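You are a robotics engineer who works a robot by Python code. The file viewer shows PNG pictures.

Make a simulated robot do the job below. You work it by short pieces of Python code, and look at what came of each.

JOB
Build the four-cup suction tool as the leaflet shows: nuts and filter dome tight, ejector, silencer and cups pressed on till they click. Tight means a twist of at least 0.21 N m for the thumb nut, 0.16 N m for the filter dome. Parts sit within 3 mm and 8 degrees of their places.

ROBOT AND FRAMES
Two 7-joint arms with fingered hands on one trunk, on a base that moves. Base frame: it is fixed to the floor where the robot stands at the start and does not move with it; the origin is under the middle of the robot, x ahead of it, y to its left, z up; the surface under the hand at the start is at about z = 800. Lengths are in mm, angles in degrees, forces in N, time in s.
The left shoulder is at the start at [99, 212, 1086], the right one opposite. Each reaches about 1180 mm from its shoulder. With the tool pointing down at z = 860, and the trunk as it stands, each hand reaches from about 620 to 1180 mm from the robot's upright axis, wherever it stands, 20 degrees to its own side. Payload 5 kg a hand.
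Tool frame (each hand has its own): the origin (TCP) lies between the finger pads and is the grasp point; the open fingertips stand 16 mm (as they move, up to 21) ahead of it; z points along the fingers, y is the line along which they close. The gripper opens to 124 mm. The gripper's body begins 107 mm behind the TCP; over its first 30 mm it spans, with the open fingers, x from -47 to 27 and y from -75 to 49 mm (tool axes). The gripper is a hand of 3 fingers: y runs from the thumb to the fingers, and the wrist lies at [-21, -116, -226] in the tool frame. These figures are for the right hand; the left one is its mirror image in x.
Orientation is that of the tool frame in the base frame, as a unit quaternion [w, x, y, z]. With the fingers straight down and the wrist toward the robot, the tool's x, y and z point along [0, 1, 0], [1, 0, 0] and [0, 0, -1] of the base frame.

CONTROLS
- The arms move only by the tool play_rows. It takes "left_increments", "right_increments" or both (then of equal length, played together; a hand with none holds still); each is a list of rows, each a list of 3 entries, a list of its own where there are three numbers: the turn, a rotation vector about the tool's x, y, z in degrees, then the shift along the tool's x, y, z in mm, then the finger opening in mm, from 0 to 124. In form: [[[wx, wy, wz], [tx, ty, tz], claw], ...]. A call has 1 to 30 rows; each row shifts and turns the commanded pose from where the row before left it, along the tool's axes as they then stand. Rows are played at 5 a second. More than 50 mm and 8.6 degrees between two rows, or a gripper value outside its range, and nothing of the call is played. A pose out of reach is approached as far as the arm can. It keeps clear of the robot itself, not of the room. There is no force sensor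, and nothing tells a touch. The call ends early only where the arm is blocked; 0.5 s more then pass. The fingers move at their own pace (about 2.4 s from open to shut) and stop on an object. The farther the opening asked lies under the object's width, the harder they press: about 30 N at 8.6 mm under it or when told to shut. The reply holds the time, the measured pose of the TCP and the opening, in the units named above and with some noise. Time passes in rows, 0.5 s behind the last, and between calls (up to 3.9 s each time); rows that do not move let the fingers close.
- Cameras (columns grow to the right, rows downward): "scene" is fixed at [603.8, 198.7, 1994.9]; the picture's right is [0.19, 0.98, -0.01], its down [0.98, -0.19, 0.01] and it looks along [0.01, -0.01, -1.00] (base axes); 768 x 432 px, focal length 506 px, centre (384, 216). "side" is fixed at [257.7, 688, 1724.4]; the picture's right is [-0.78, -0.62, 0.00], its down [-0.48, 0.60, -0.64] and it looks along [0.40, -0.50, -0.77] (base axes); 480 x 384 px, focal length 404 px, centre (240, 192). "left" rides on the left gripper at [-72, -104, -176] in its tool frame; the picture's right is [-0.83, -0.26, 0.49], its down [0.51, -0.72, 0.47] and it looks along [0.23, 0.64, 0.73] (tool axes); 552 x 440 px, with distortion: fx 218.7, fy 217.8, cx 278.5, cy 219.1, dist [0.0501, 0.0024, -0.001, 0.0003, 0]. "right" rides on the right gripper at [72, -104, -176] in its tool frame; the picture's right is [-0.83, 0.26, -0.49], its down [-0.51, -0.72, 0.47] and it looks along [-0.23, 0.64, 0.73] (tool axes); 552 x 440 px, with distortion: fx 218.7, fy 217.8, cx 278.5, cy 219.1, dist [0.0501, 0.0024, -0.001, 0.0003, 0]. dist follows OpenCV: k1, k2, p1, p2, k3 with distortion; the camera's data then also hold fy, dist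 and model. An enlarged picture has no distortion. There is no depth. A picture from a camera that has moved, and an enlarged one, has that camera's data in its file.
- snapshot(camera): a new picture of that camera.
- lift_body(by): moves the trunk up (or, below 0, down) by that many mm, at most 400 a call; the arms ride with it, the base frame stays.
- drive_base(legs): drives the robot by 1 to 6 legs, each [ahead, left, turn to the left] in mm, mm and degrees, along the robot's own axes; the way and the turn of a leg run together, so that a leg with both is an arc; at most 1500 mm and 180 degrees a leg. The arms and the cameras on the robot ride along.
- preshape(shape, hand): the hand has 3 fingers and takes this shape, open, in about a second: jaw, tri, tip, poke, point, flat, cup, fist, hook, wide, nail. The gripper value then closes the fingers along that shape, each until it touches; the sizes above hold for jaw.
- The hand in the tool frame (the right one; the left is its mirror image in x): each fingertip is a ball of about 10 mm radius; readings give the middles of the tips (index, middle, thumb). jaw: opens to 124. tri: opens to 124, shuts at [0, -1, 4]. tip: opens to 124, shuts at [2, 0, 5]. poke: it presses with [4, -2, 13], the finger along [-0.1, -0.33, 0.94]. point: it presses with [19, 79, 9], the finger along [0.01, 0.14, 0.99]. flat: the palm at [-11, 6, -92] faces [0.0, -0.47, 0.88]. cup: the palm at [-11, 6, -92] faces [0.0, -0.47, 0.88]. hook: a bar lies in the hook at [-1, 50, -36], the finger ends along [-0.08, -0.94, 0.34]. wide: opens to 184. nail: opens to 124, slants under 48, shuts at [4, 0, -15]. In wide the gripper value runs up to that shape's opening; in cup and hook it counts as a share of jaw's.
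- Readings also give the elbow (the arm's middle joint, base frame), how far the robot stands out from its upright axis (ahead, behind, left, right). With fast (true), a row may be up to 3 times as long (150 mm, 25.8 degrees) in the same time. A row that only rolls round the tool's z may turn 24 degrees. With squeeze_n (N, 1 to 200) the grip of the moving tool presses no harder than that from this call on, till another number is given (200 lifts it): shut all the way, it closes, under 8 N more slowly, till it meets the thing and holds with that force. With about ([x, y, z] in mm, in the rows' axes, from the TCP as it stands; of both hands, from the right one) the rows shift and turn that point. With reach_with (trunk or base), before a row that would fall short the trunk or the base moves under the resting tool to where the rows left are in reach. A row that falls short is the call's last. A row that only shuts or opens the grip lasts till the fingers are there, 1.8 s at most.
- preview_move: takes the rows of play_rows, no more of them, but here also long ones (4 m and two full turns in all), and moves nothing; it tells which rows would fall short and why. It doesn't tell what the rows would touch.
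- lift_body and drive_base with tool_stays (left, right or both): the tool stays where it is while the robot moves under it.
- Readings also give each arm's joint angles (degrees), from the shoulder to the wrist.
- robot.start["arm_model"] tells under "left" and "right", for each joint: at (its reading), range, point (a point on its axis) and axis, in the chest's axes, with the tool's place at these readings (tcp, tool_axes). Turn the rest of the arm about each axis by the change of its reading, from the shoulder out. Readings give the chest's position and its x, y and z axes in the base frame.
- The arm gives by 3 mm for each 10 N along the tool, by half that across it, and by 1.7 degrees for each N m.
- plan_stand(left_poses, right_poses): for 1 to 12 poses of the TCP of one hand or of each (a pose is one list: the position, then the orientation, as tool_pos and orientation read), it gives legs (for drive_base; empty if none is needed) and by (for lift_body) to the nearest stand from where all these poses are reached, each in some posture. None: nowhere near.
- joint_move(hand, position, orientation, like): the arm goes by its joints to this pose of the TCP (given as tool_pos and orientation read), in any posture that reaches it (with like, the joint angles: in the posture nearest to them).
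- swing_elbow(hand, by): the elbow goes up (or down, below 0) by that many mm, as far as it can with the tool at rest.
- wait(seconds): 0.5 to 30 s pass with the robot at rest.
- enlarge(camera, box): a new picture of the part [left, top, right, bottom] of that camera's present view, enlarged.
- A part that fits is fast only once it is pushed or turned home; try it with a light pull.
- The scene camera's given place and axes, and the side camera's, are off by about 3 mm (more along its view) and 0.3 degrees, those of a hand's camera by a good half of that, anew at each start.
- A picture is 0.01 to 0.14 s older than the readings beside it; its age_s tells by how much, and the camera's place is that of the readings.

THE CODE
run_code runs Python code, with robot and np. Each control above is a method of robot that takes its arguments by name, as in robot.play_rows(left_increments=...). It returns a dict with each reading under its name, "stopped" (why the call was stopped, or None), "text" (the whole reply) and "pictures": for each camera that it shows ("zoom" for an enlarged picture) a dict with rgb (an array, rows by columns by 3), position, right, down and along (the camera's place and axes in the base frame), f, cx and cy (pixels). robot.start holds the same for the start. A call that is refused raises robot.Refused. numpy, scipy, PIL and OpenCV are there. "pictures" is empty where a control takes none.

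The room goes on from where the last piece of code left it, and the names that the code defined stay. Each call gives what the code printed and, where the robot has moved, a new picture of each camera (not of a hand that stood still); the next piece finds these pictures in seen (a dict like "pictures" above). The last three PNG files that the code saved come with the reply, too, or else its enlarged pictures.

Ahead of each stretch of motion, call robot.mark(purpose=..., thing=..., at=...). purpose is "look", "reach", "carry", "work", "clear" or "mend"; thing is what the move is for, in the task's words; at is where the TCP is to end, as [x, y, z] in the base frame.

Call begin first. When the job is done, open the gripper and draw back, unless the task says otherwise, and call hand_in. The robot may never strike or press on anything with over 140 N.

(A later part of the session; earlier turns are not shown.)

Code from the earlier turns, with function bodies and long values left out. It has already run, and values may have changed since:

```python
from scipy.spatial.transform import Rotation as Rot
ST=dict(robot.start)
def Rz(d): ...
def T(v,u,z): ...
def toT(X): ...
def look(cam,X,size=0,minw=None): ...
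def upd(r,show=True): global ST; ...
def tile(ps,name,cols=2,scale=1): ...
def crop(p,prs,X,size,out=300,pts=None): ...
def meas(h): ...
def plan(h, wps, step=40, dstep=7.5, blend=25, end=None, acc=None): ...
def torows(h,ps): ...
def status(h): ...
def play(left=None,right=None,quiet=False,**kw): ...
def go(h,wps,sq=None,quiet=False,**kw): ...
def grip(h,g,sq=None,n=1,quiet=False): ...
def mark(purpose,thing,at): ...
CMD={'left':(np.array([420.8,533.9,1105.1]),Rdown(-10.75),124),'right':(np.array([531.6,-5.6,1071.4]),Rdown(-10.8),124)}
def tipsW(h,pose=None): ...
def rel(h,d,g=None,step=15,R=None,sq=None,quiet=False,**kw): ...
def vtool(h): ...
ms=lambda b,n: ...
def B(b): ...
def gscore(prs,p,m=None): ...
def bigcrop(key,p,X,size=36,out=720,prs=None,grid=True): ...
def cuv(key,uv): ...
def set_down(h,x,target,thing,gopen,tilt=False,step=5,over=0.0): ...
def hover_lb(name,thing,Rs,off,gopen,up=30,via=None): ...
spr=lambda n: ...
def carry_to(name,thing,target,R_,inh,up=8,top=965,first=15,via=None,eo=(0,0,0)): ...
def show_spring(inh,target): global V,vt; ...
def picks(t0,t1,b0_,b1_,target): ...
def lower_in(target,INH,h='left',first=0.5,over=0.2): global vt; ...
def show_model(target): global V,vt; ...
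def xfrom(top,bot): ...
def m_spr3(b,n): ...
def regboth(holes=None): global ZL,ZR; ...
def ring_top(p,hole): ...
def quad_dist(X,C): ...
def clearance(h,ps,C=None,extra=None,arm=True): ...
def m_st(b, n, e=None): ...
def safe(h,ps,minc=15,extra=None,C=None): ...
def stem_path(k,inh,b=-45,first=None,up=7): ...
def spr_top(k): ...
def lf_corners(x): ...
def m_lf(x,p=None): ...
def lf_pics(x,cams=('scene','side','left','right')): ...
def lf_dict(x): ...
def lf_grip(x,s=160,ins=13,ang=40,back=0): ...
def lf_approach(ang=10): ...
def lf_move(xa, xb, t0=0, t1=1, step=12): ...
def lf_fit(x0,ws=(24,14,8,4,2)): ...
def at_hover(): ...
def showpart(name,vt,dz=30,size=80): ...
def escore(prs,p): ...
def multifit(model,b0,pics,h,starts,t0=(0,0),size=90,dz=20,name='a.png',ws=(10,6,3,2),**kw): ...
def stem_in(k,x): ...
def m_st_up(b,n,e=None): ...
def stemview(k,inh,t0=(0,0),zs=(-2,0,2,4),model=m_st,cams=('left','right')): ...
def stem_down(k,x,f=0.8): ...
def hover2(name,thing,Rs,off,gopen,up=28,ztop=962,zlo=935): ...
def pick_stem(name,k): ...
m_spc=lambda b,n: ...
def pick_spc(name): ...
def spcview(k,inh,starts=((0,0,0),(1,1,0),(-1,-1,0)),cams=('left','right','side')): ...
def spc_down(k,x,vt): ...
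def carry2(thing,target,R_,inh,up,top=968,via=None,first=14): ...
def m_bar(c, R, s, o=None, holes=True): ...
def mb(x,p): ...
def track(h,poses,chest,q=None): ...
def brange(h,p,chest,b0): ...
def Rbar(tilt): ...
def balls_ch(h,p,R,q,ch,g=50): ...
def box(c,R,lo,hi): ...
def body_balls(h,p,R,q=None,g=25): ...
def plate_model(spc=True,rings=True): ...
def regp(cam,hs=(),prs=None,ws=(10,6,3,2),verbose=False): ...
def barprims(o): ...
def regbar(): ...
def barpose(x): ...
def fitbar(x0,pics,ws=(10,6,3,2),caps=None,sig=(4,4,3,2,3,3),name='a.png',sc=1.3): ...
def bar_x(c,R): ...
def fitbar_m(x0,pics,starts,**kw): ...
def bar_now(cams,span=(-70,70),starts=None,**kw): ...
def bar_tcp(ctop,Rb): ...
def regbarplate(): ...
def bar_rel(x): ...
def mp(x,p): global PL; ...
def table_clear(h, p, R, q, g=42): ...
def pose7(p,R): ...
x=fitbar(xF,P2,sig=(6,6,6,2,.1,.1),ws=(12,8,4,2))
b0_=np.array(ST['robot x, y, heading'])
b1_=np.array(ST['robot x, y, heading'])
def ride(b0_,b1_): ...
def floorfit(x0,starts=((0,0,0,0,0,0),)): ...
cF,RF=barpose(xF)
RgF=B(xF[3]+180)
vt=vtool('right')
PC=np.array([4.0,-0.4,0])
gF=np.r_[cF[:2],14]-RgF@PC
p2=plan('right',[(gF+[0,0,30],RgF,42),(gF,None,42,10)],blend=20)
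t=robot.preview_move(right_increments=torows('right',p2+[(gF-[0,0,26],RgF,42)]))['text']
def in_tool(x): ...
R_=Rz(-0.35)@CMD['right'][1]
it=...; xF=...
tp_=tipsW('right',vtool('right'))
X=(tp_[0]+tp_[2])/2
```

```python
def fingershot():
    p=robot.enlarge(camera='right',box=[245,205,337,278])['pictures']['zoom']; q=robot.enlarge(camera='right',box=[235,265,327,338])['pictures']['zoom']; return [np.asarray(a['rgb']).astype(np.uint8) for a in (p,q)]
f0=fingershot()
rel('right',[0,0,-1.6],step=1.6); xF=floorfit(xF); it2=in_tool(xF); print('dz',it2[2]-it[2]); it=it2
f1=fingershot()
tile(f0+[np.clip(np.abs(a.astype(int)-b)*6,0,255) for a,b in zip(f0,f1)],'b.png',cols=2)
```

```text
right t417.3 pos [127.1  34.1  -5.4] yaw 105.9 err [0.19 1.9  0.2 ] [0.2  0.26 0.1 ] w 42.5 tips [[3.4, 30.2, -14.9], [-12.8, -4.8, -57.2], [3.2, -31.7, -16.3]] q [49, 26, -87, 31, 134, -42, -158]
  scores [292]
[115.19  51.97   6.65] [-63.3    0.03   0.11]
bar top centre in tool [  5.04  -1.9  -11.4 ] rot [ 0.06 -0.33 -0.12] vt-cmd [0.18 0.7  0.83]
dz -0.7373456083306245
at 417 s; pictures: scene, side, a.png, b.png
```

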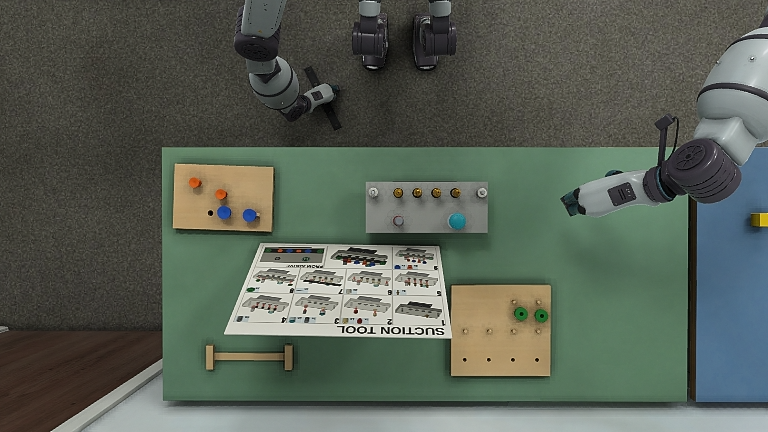

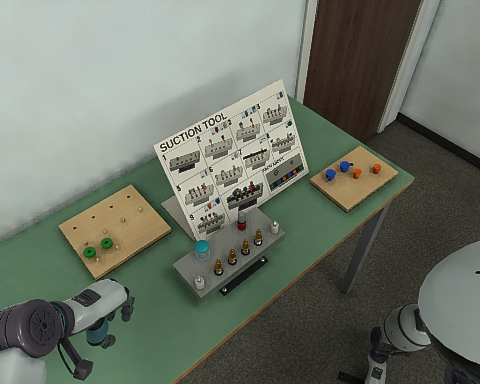

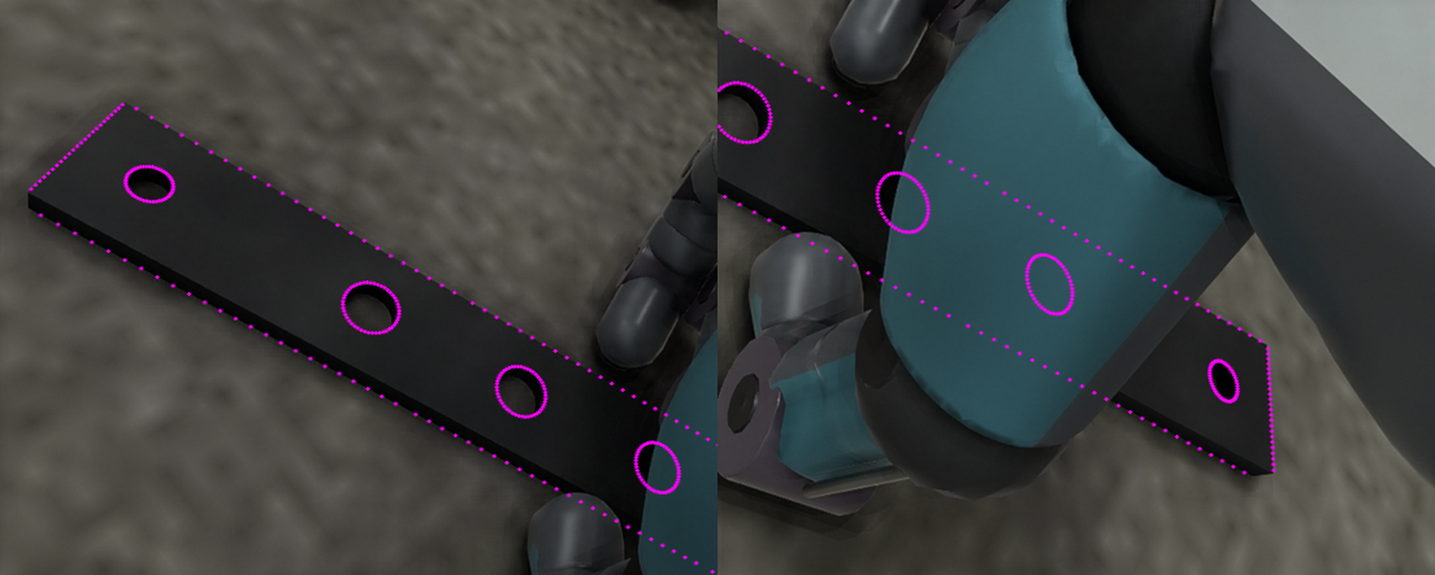

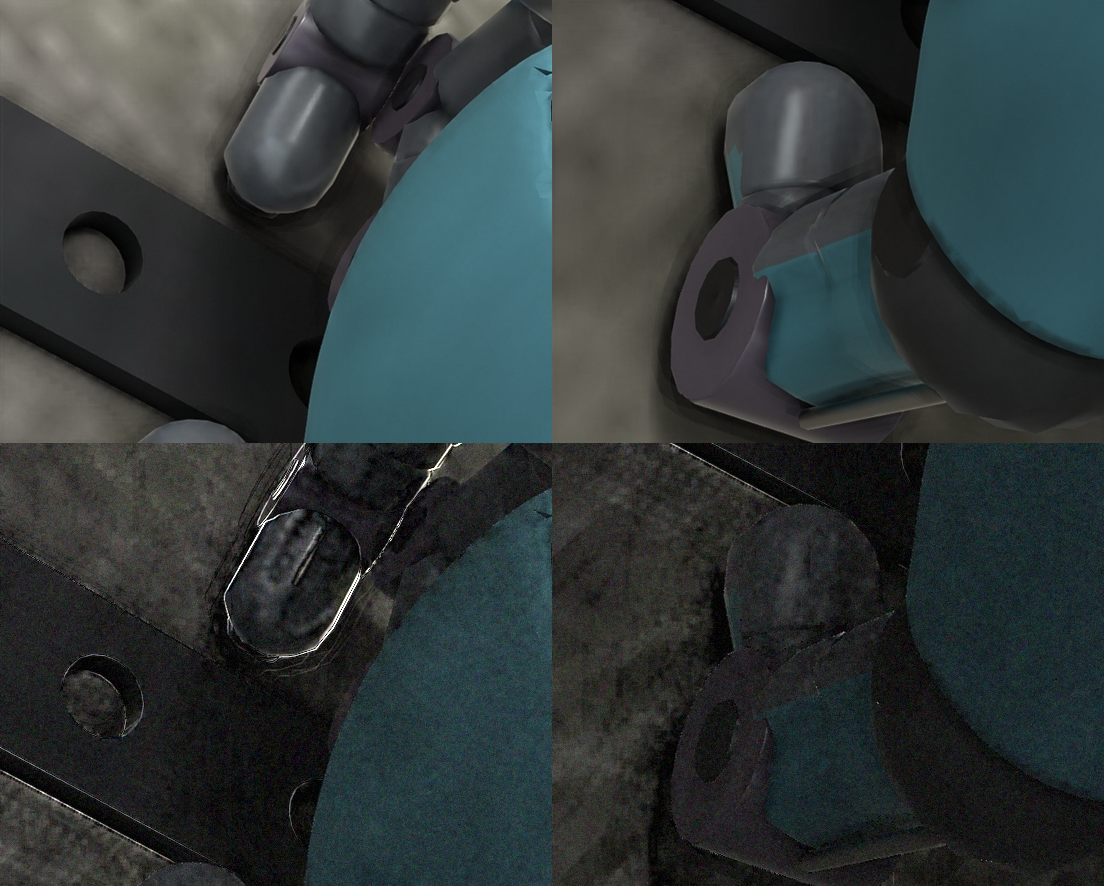

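```python
rel('right',RgF@np.array([0.5,-1.0,0])+[0,0,-1.3],step=2,quiet=True)
grip('right',0,sq=5)
xF=floorfit(xF,[(0,0,dz,0,0,0) for dz in (0,2,4)]); it=in_tool(xF)
tile(fingershot(),'b.png',cols=2)
```

```text
right t418.6 pos [126.9  35.3  -5.9] yaw 105.9 err [0.19 4.2  1.  ] [0.07 0.36 0.1 ] w 34.8 tips [[3.7, 25.0, -15.0], [-12.8, -4.8, -57.2], [3.4, -26.6, -17.1]] q [49, 26, -87, 30, 134, -42, -158]
  scores [290, 290, 290]
[115.21  51.84   6.62] [-63.26   0.01   0.08]
bar top centre in tool [  5.17  -2.62 -11.7 ] rot [ 0.22 -0.37 -0.21] vt-cmd [0.3  2.41 1.81]
at 419 s; pictures: scene, right, side, a.png, b.png
```

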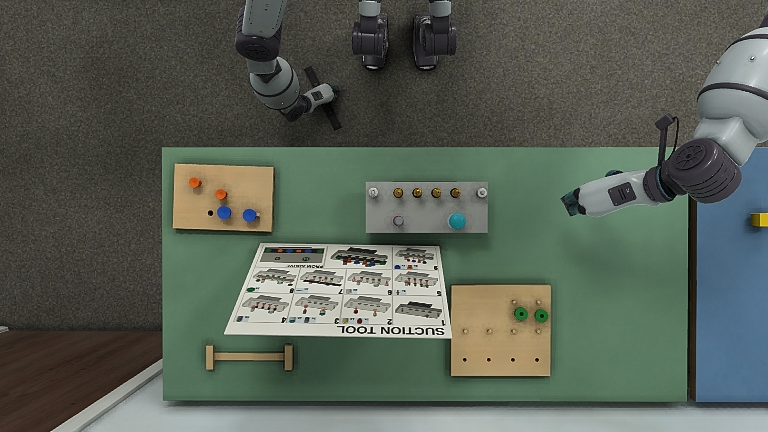

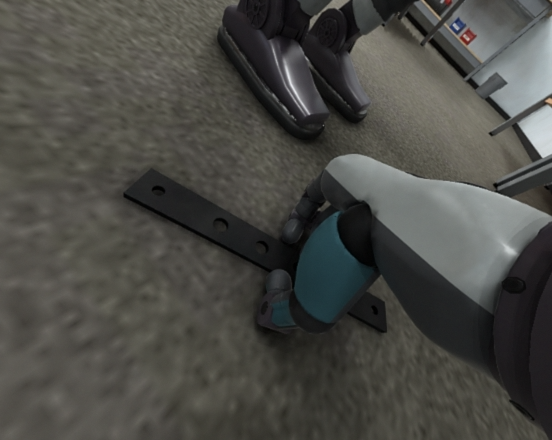

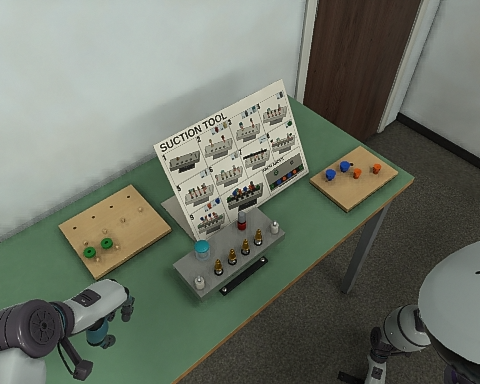

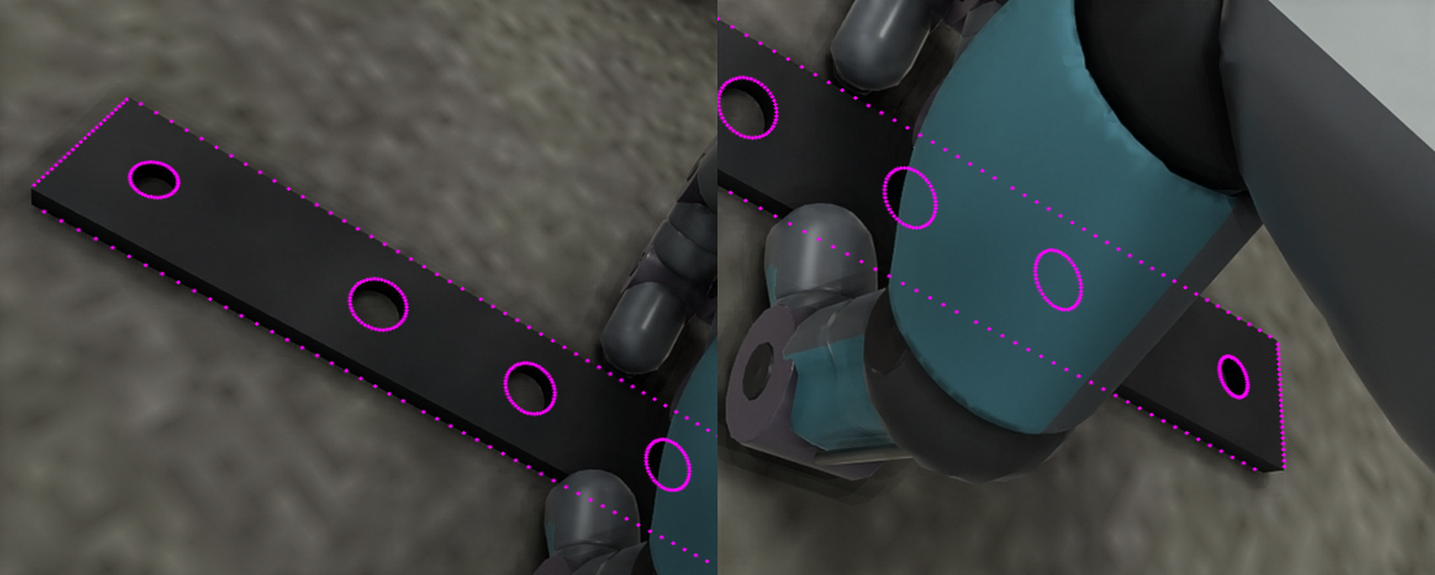

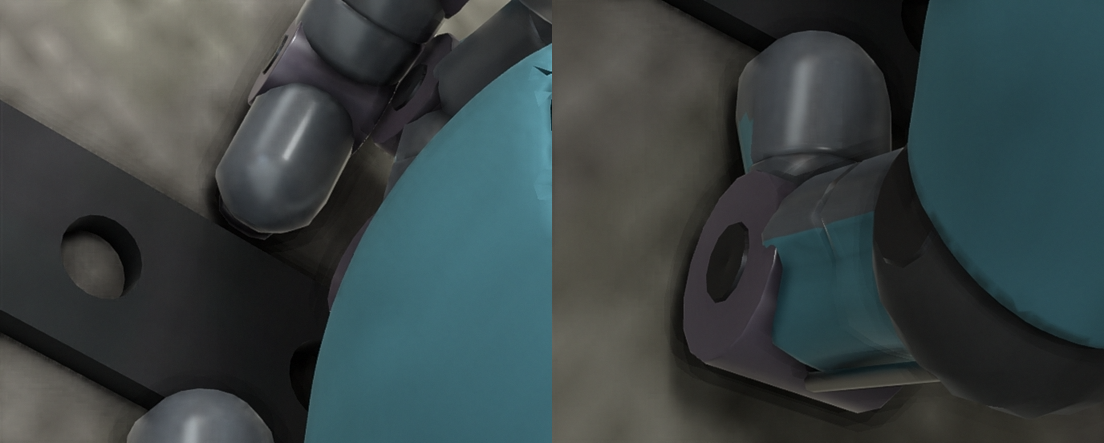

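```python
c=CMD['right'][0].copy(); R_=CMD['right'][1]
play(right=[(c+[0,0,1.6],R_,0)]*4)
xF=floorfit(xF,[(0,0,dz,0,0,0) for dz in (0,2)]); it=in_tool(xF)
tile(fingershot(),'b.png',cols=2)
```

```text
right t419.9 pos [126.   33.4  -5.4] yaw 105.9 err [-0.71  2.3  -0.1 ] [-0.03  0.23  0.1 ] w 27.1 tips [[5.7, 23.2, -15.1], [-12.6, -5.7, -66.9], [3.1, -24.8, -17.0]] q [49, 26, -87, 31, 134, -42, -158]
  scores [291, 291]
[115.91  52.67   6.56] [-63.24   0.03   0.11]
bar top centre in tool [  4.76  -1.44 -11.28] rot [-0.   -0.3  -0.21] vt-cmd [1.09 1.82 0.56]
at 420 s; pictures: scene, right, side, a.png, b.png
```

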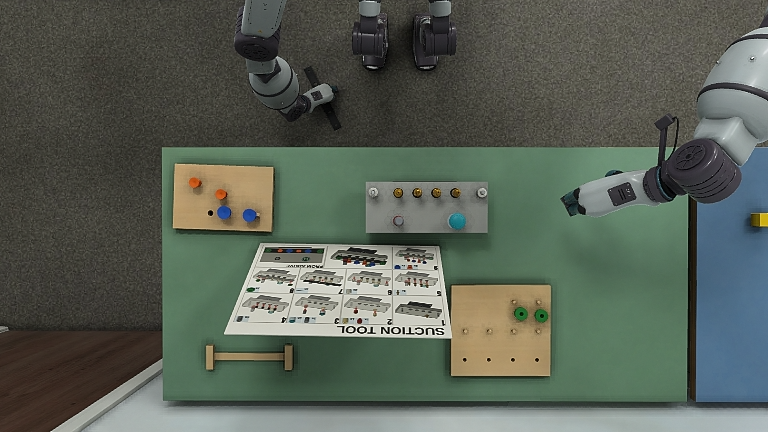

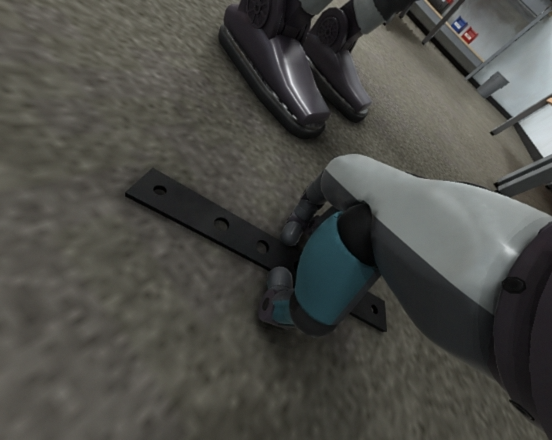

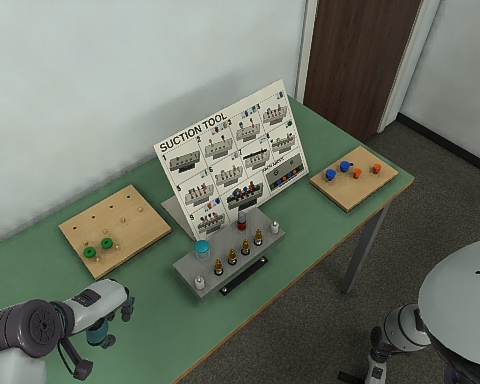

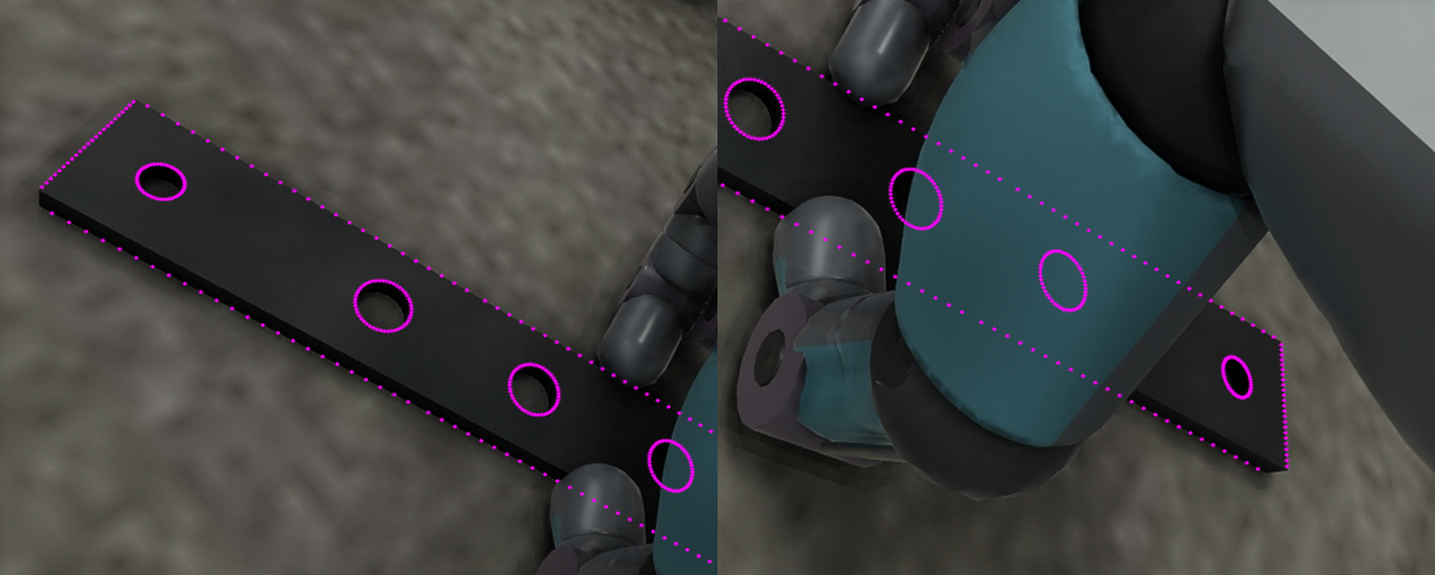

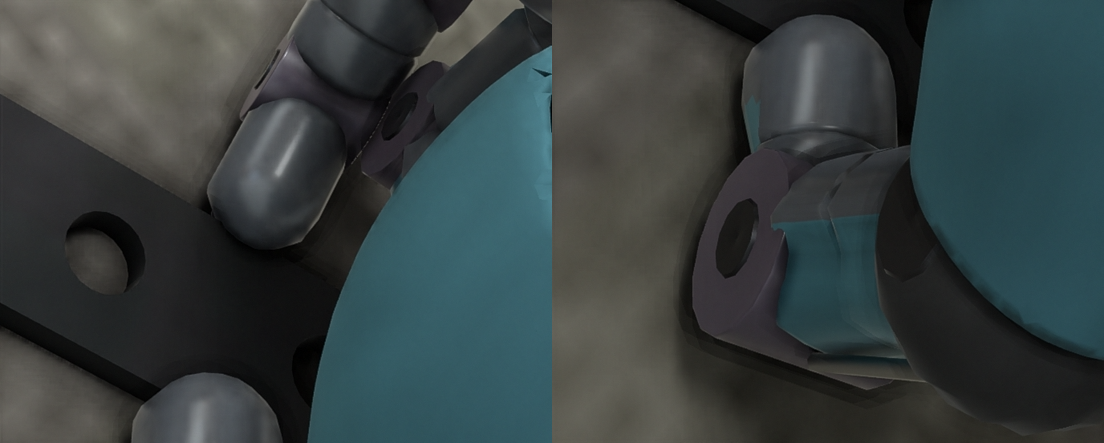

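```python
vt=vtool('right'); cB,RB=barpose(xF); inb=(vt[1].T@(cB-vt[0]),vt[1].T@RB)
c=CMD['right'][0].copy()
play(right=[(c+[0,0,z],R_,0) for z in (2,6,11,15,17)])
xB,vt,new=bar_now(('right',),starts=[np.array([0,0,dz,0,dt,0.]) for dz in (0,-3) for dt in (0,-3,3)]); print(toT(xB[:3]),xB[3:])
tile(fingershot(),'b.png',cols=2)
```

```text
right t421.4 pos [126.6  33.   10. ] yaw 106.0 err [-0.11  1.9  -1.7 ] [-0.13  0.1   0.21] w 25.0 tips [[4.1, 21.8, -14.0], [-13.6, -2.9, -68.9], [3.5, -25.2, -16.3]] q [49, 31, -89, 39, 132, -38, -153]
  scores [277, 275, 145, 85, 81, 52]
  slip [ 0.1  -0.26  3.94] [4.86 0.1  0.26]
[113.67  51.74  17.9 ] [-62.94   4.87  -0.03]
at 421 s; pictures: scene, right, side, a.png, b.png
```

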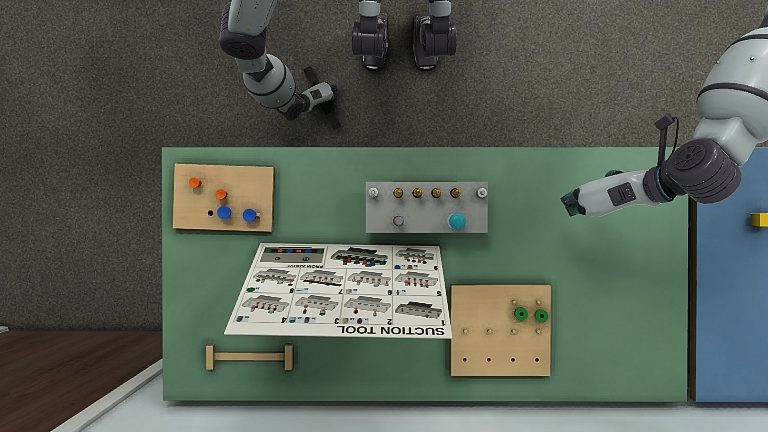

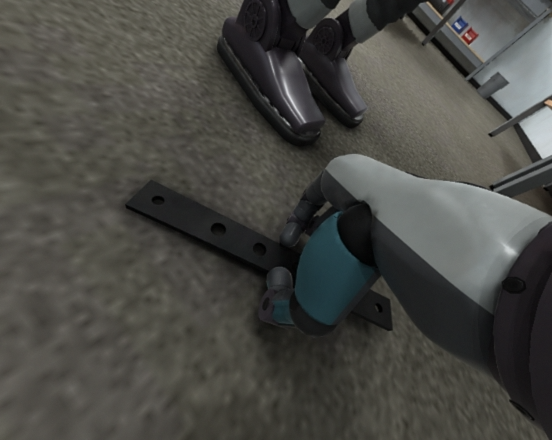

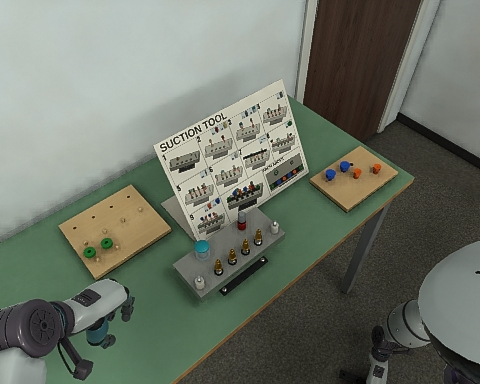

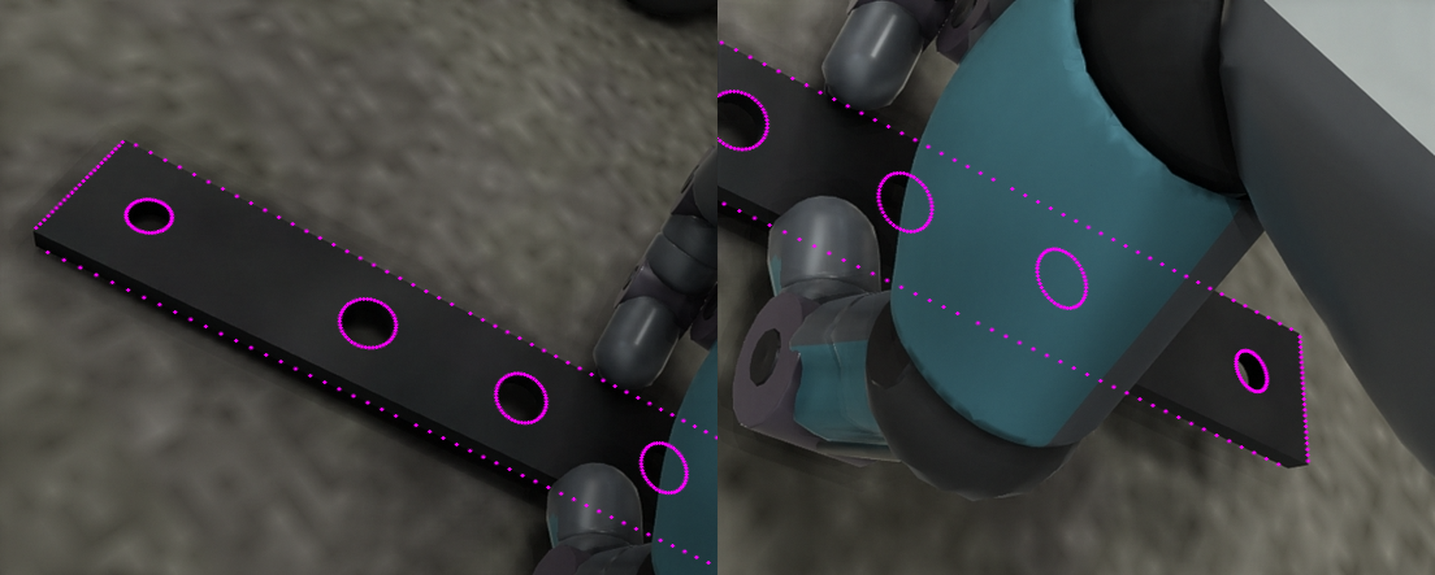

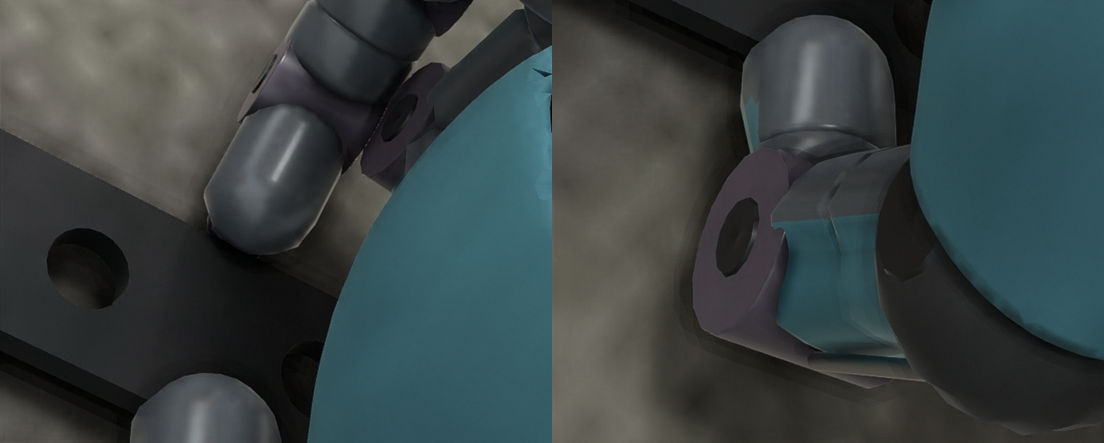

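```python
play(right=[(c+[0,0,z],R_,0) for z in (13,8,4,1,-0.5,-0.8)])
xF=floorfit(xF,[(0,0,dz,0,0,0) for dz in (0,2)]); it=in_tool(xF)
grip('right',0,sq=20,n=3)
xF=floorfit(xF,[(0,0,dz,0,0,0) for dz in (0,2)]); it=in_tool(xF)
tile(fingershot(),'b.png',cols=2)
```

```text
right t422.7 pos [127.6  32.2  -3.5] yaw 106.0 err [0.89 1.1  2.6 ] [0.1  0.13 0.21] w 26.2 tips [[4.0, 22.9, -15.5], [-13.6, -2.9, -68.9], [2.8, -23.8, -16.8]] q [48, 27, -86, 32, 133, -41, -157]
  scores [282, 282]
[114.76  51.04   6.18] [-62.67   0.07   0.1 ]
bar top centre in tool [ 4.78 -1.58 -9.93] rot [-0.08 -0.23 -0.62] vt-cmd [-0.33  0.57  2.35]
right t423.4 pos [127.6  32.2  -3.5] yaw 106.0 err [0.89 1.1  2.6 ] [-0.02  0.11  0.21] w 25.9 tips [[5.3, 22.3, -15.0], [-13.2, -2.8, -70.2], [2.8, -23.8, -16.8]] q [48, 27, -86, 32, 133, -41, -157]
  scores [291, 291]
[114.8   51.04   6.28] [-62.69   0.08   0.1 ]
bar top centre in tool [  4.81  -1.6  -10.06] rot [-0.21 -0.24 -0.64] vt-cmd [-0.26  0.56  2.3 ]
at 423 s; pictures: scene, right, side, a.png, b.png
```

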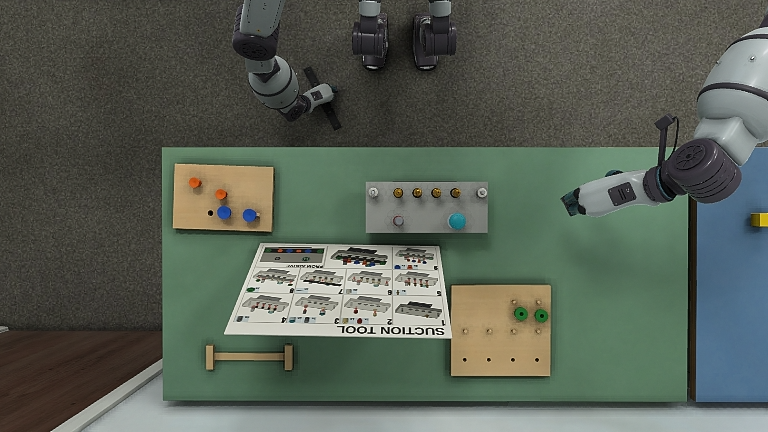

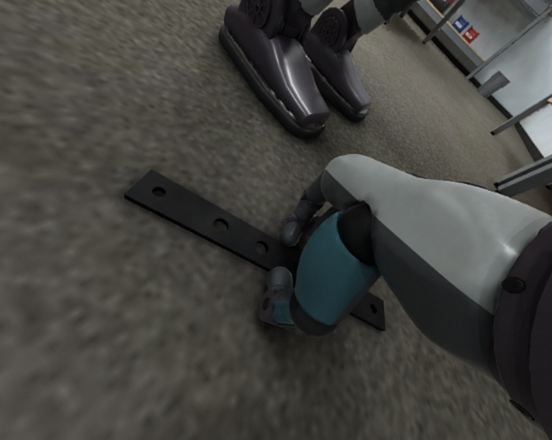

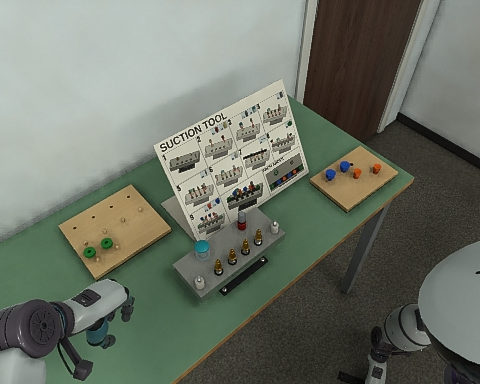

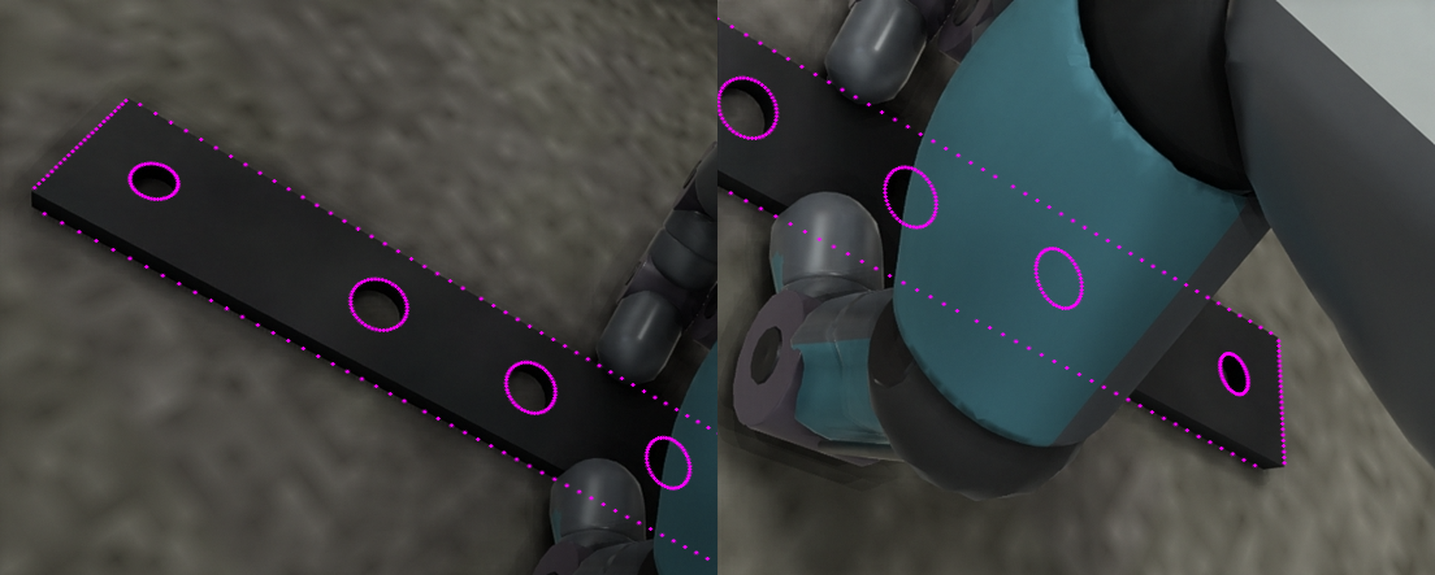

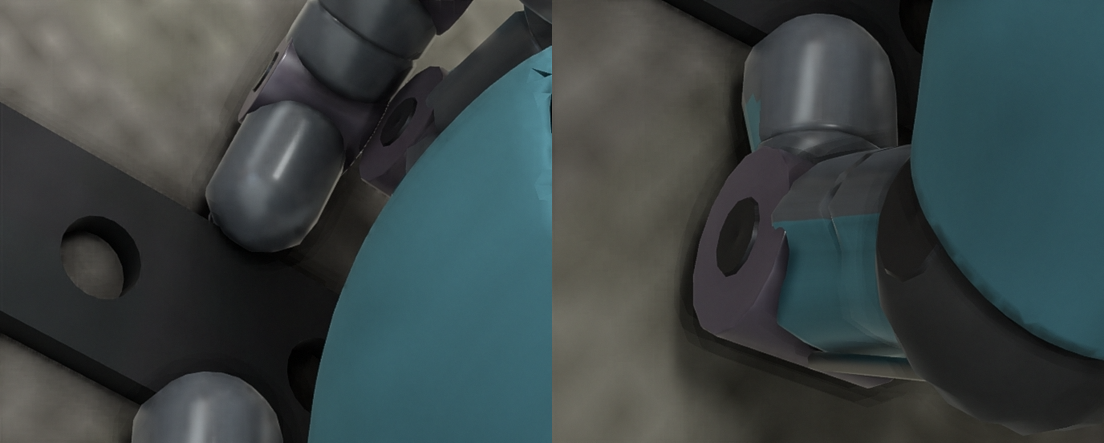

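```python
vt=vtool('right'); cB,RB=barpose(xF); inb=(vt[1].T@(cB-vt[0]),vt[1].T@RB)
play(right=[(c+[0,0,z],R_,0) for z in (1,4,8,13,18,21,22)])
xB,vt,new=bar_now(('right',),starts=[np.array([0,0,dz,0,dt,0.]) for dz in (0,-3) for dt in (0,-3,3,6)]); print(toT(xB[:3]),xB[3:],new[0])
tile(fingershot(),'b.png',cols=2)
```

```text
right t425.3 pos [127.2  31.9  14.5] yaw 106.0 err [ 0.49  0.8  -2.2 ] [-0.02  0.11  0.21] w 24.3 tips [[5.7, 21.1, -14.1], [-13.2, -2.8, -70.2], [2.3, -23.6, -15.3]] q [49, 32, -88, 42, 130, -38, -152]
  scores [285, 136, 105, 95, 81, 71, 57, 26]
  slip [ 0.59 -0.96  1.9 ] [7.23 1.81 2.7 ]
[115.35  49.52  24.8 ] [-60.11   7.34   1.7 ] [ 5.4  -2.55 -8.16]
at 425 s; pictures: scene, right, side, a.png, b.png
```

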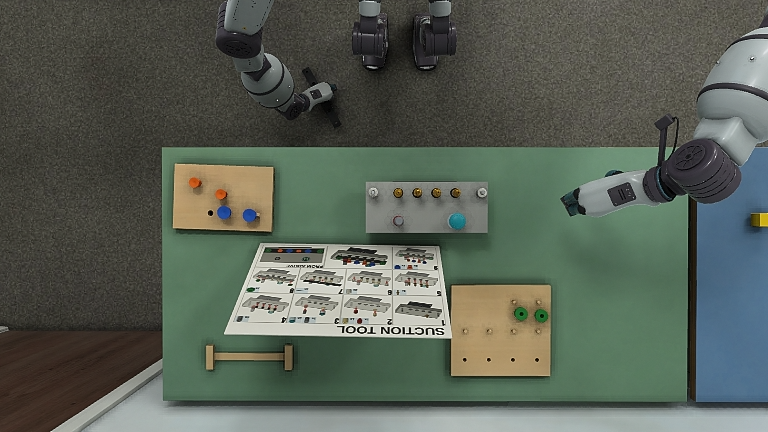

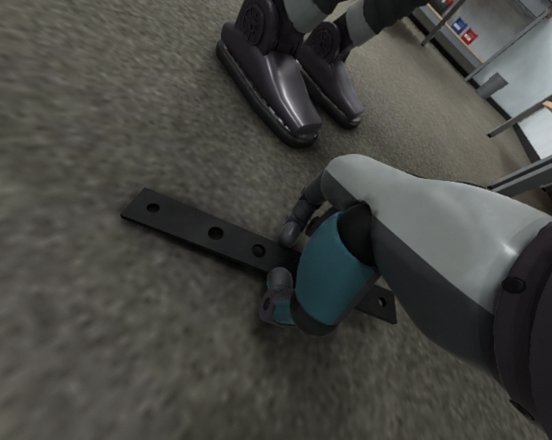

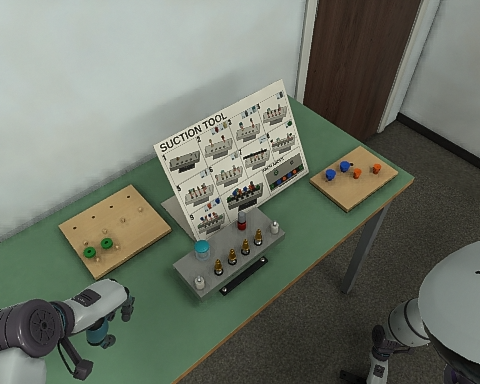

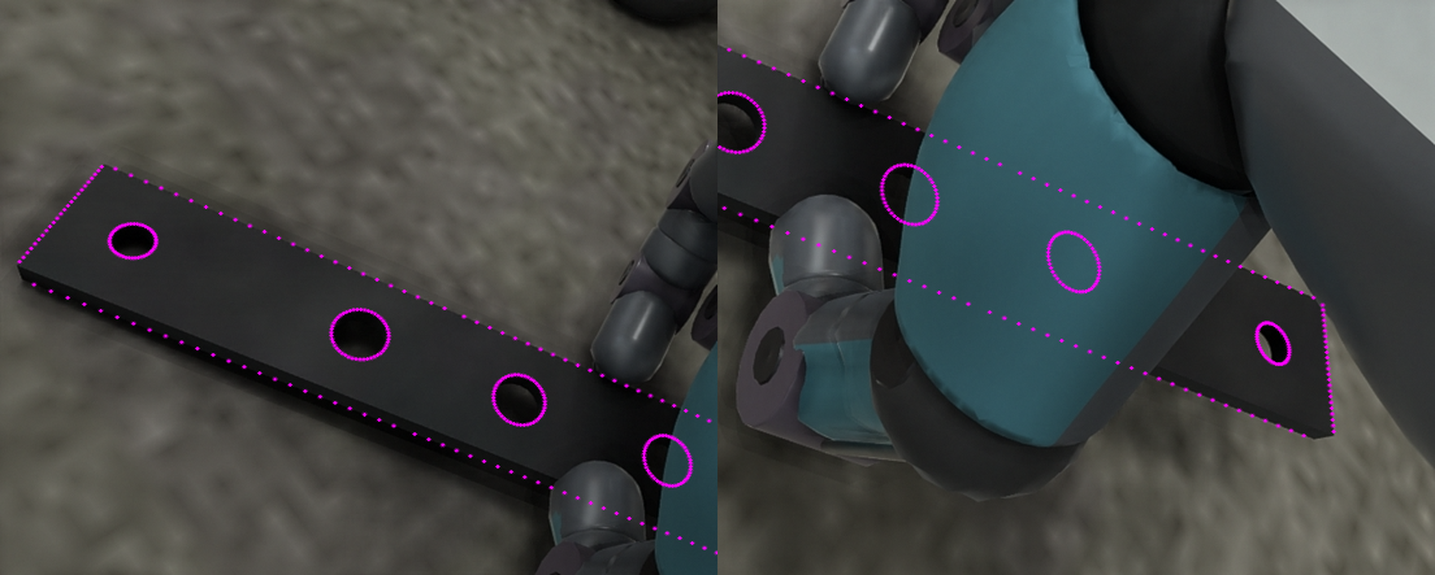

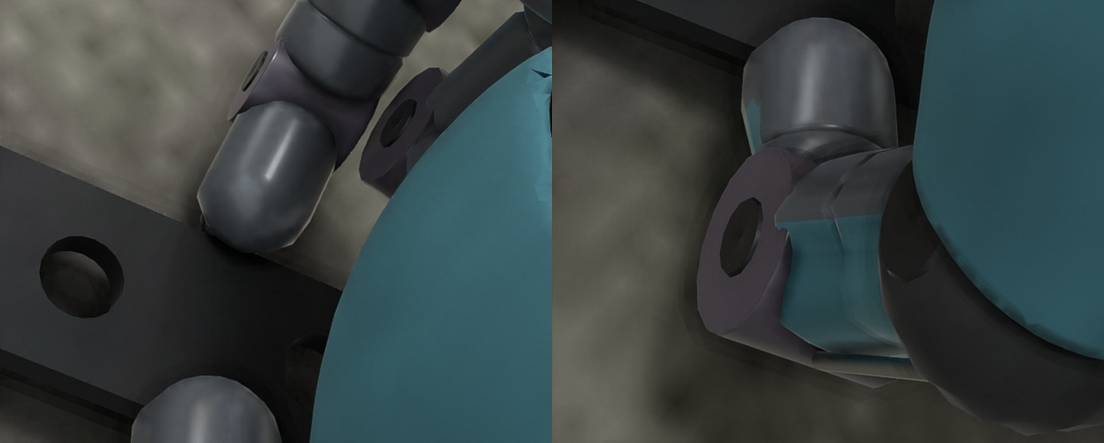

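```python
inb=new
play(right=[(c+[0,0,z],R_,0) for z in (24,28,33,38,43,46,47)])
xB,vt,new=bar_now(('right',),starts=[np.array([0,0,dz,dy,dt,0.]) for dz in (0,-1.5) for dy in (0,2) for dt in (0,-3,3,6,9)]); print(toT(xB[:3]),xB[3:],new[0])
tile(fingershot(),'b.png',cols=2)
```

```text
right t427.3 pos [127.7  32.   38.9] yaw 106.0 err [ 0.99  0.9  -2.8 ] [-0.02  0.11  0.21] w 24.2 tips [[5.7, 21.1, -14.1], [-13.7, -3.5, -70.8], [3.6, -25.0, -16.3]] q [51, 37, -92, 51, 129, -34, -147]
  scores [278, 278, 278, 278, 278, 278, 175, 174, 107, 107, 89, 70, 64, 63, 61, 57, 56, 54, 52, 47]
  slip [0.86 0.1  0.34] [ 1.86  0.17 -2.73]
[113.72  49.8   49.5 ] [-62.82   9.12   2.39] [ 6.26 -2.45 -7.82]
at 427 s; pictures: scene, right, side, a.png, b.png
```

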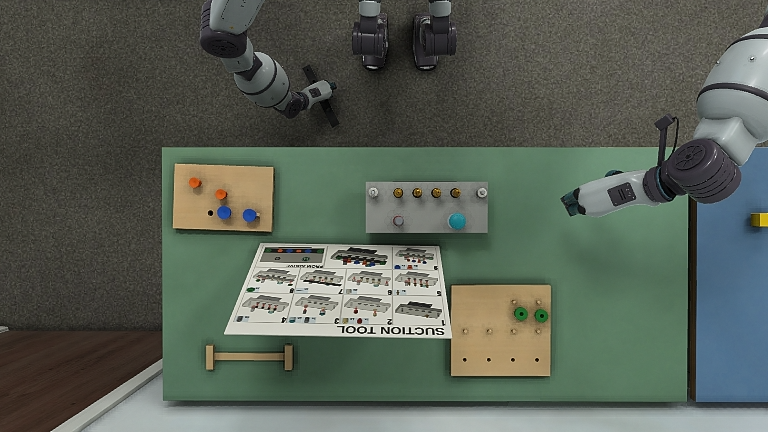

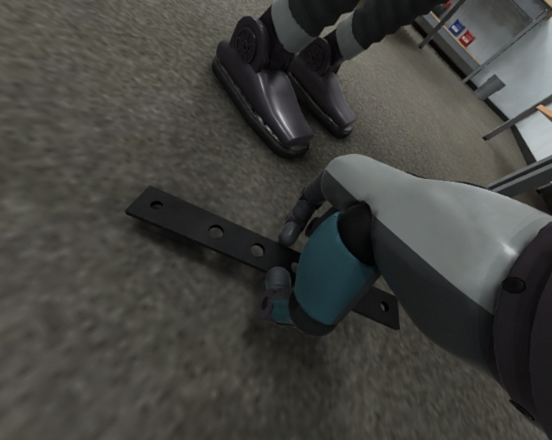

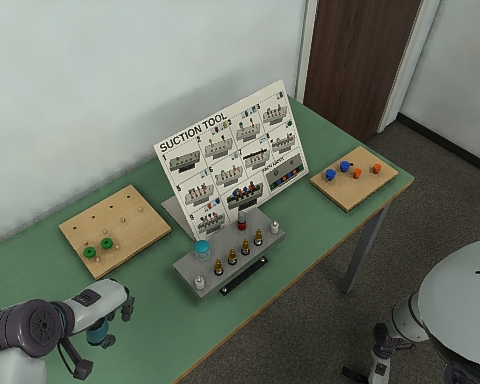

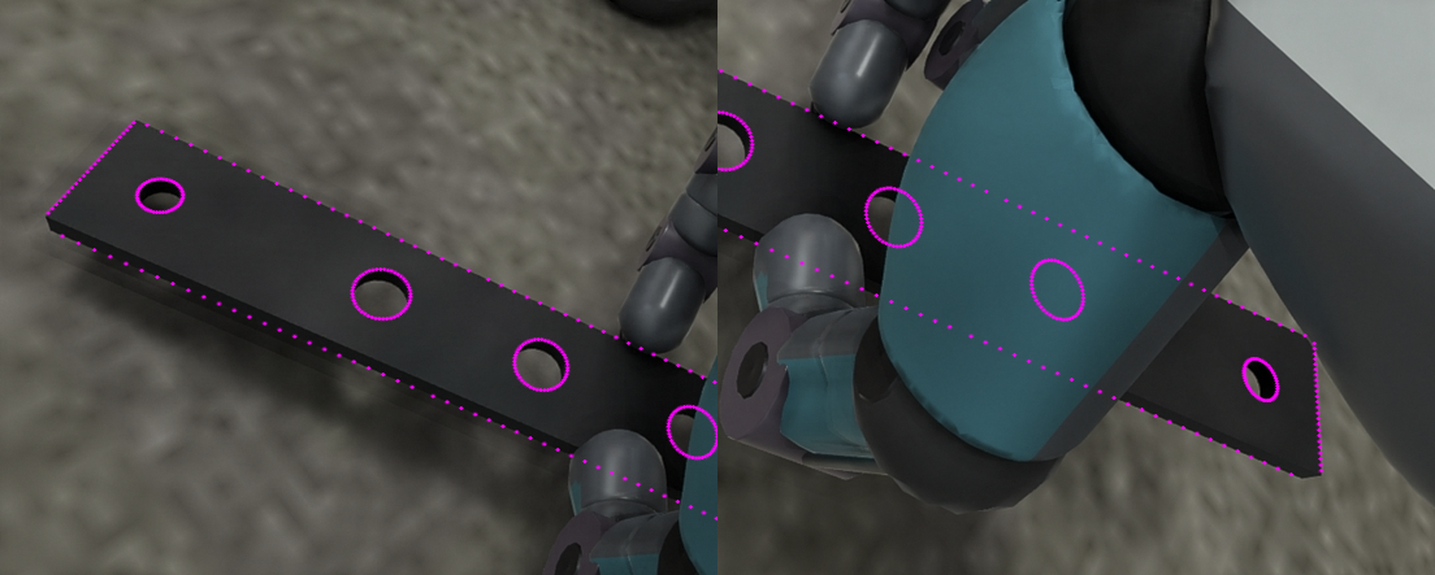

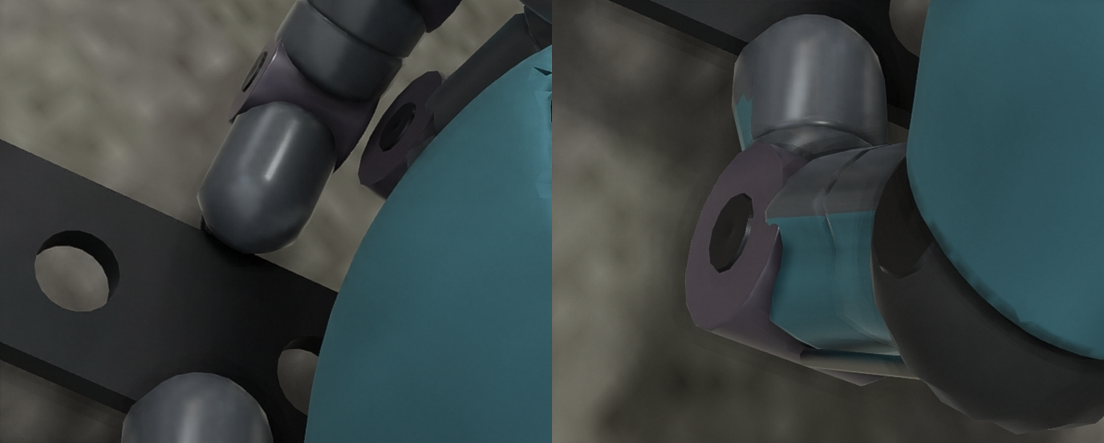

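```python
inb=new; inb0=new
def slow(wps,step=14,dstep=2.2,acc=3.5):
    ps=plan('right',wps,step=step,dstep=dstep,blend=50,acc=acc,end=2)
    return ps
def stage(wps,**kw):
    global inb,xB,vt,new
    ps=slow(wps,**kw); assert len(ps)<=30,len(ps)
    t=robot.preview_move(right_increments=torows('right',ps))['text']; assert t.startswith('every row'),t
    play(right=ps); assert ST['right_width']>18,'lost'
    xB,vt,new=bar_now(('right',),starts=[np.array([0,0,0,dy,dt,0.]) for dy in (0,2,-2) for dt in (0,-2,2)]); print(toT(xB[:3]),xB[3:],'in tool',new[0]); inb=new
stage([(T(135,45,250),None,None)])
tile(fingershot(),'b.png',cols=2)
```

```text
right t431.1 pos [141.3  20.7 248.7] yaw 105.9 err [ 0.29  1.55 -1.3 ] [-0.13  0.1   0.1 ] w 24.2 tips [[5.7, 21.1, -14.1], [-13.7, -3.5, -70.8], [3.6, -25.0, -16.3]] q [70, 61, -110, 95, 109, -24, -114]
  scores [152, 136, 123, 104, 101, 91, 81, 80, 78]
  slip [-0.03  0.34  1.65] [ 3.81 -0.44  1.25]
[131.46  42.23 256.62] [-61.55  12.98   1.63] in tool [ 6.23 -2.1  -6.17]
at 431 s; pictures: scene, right, side, a.png, b.png
```

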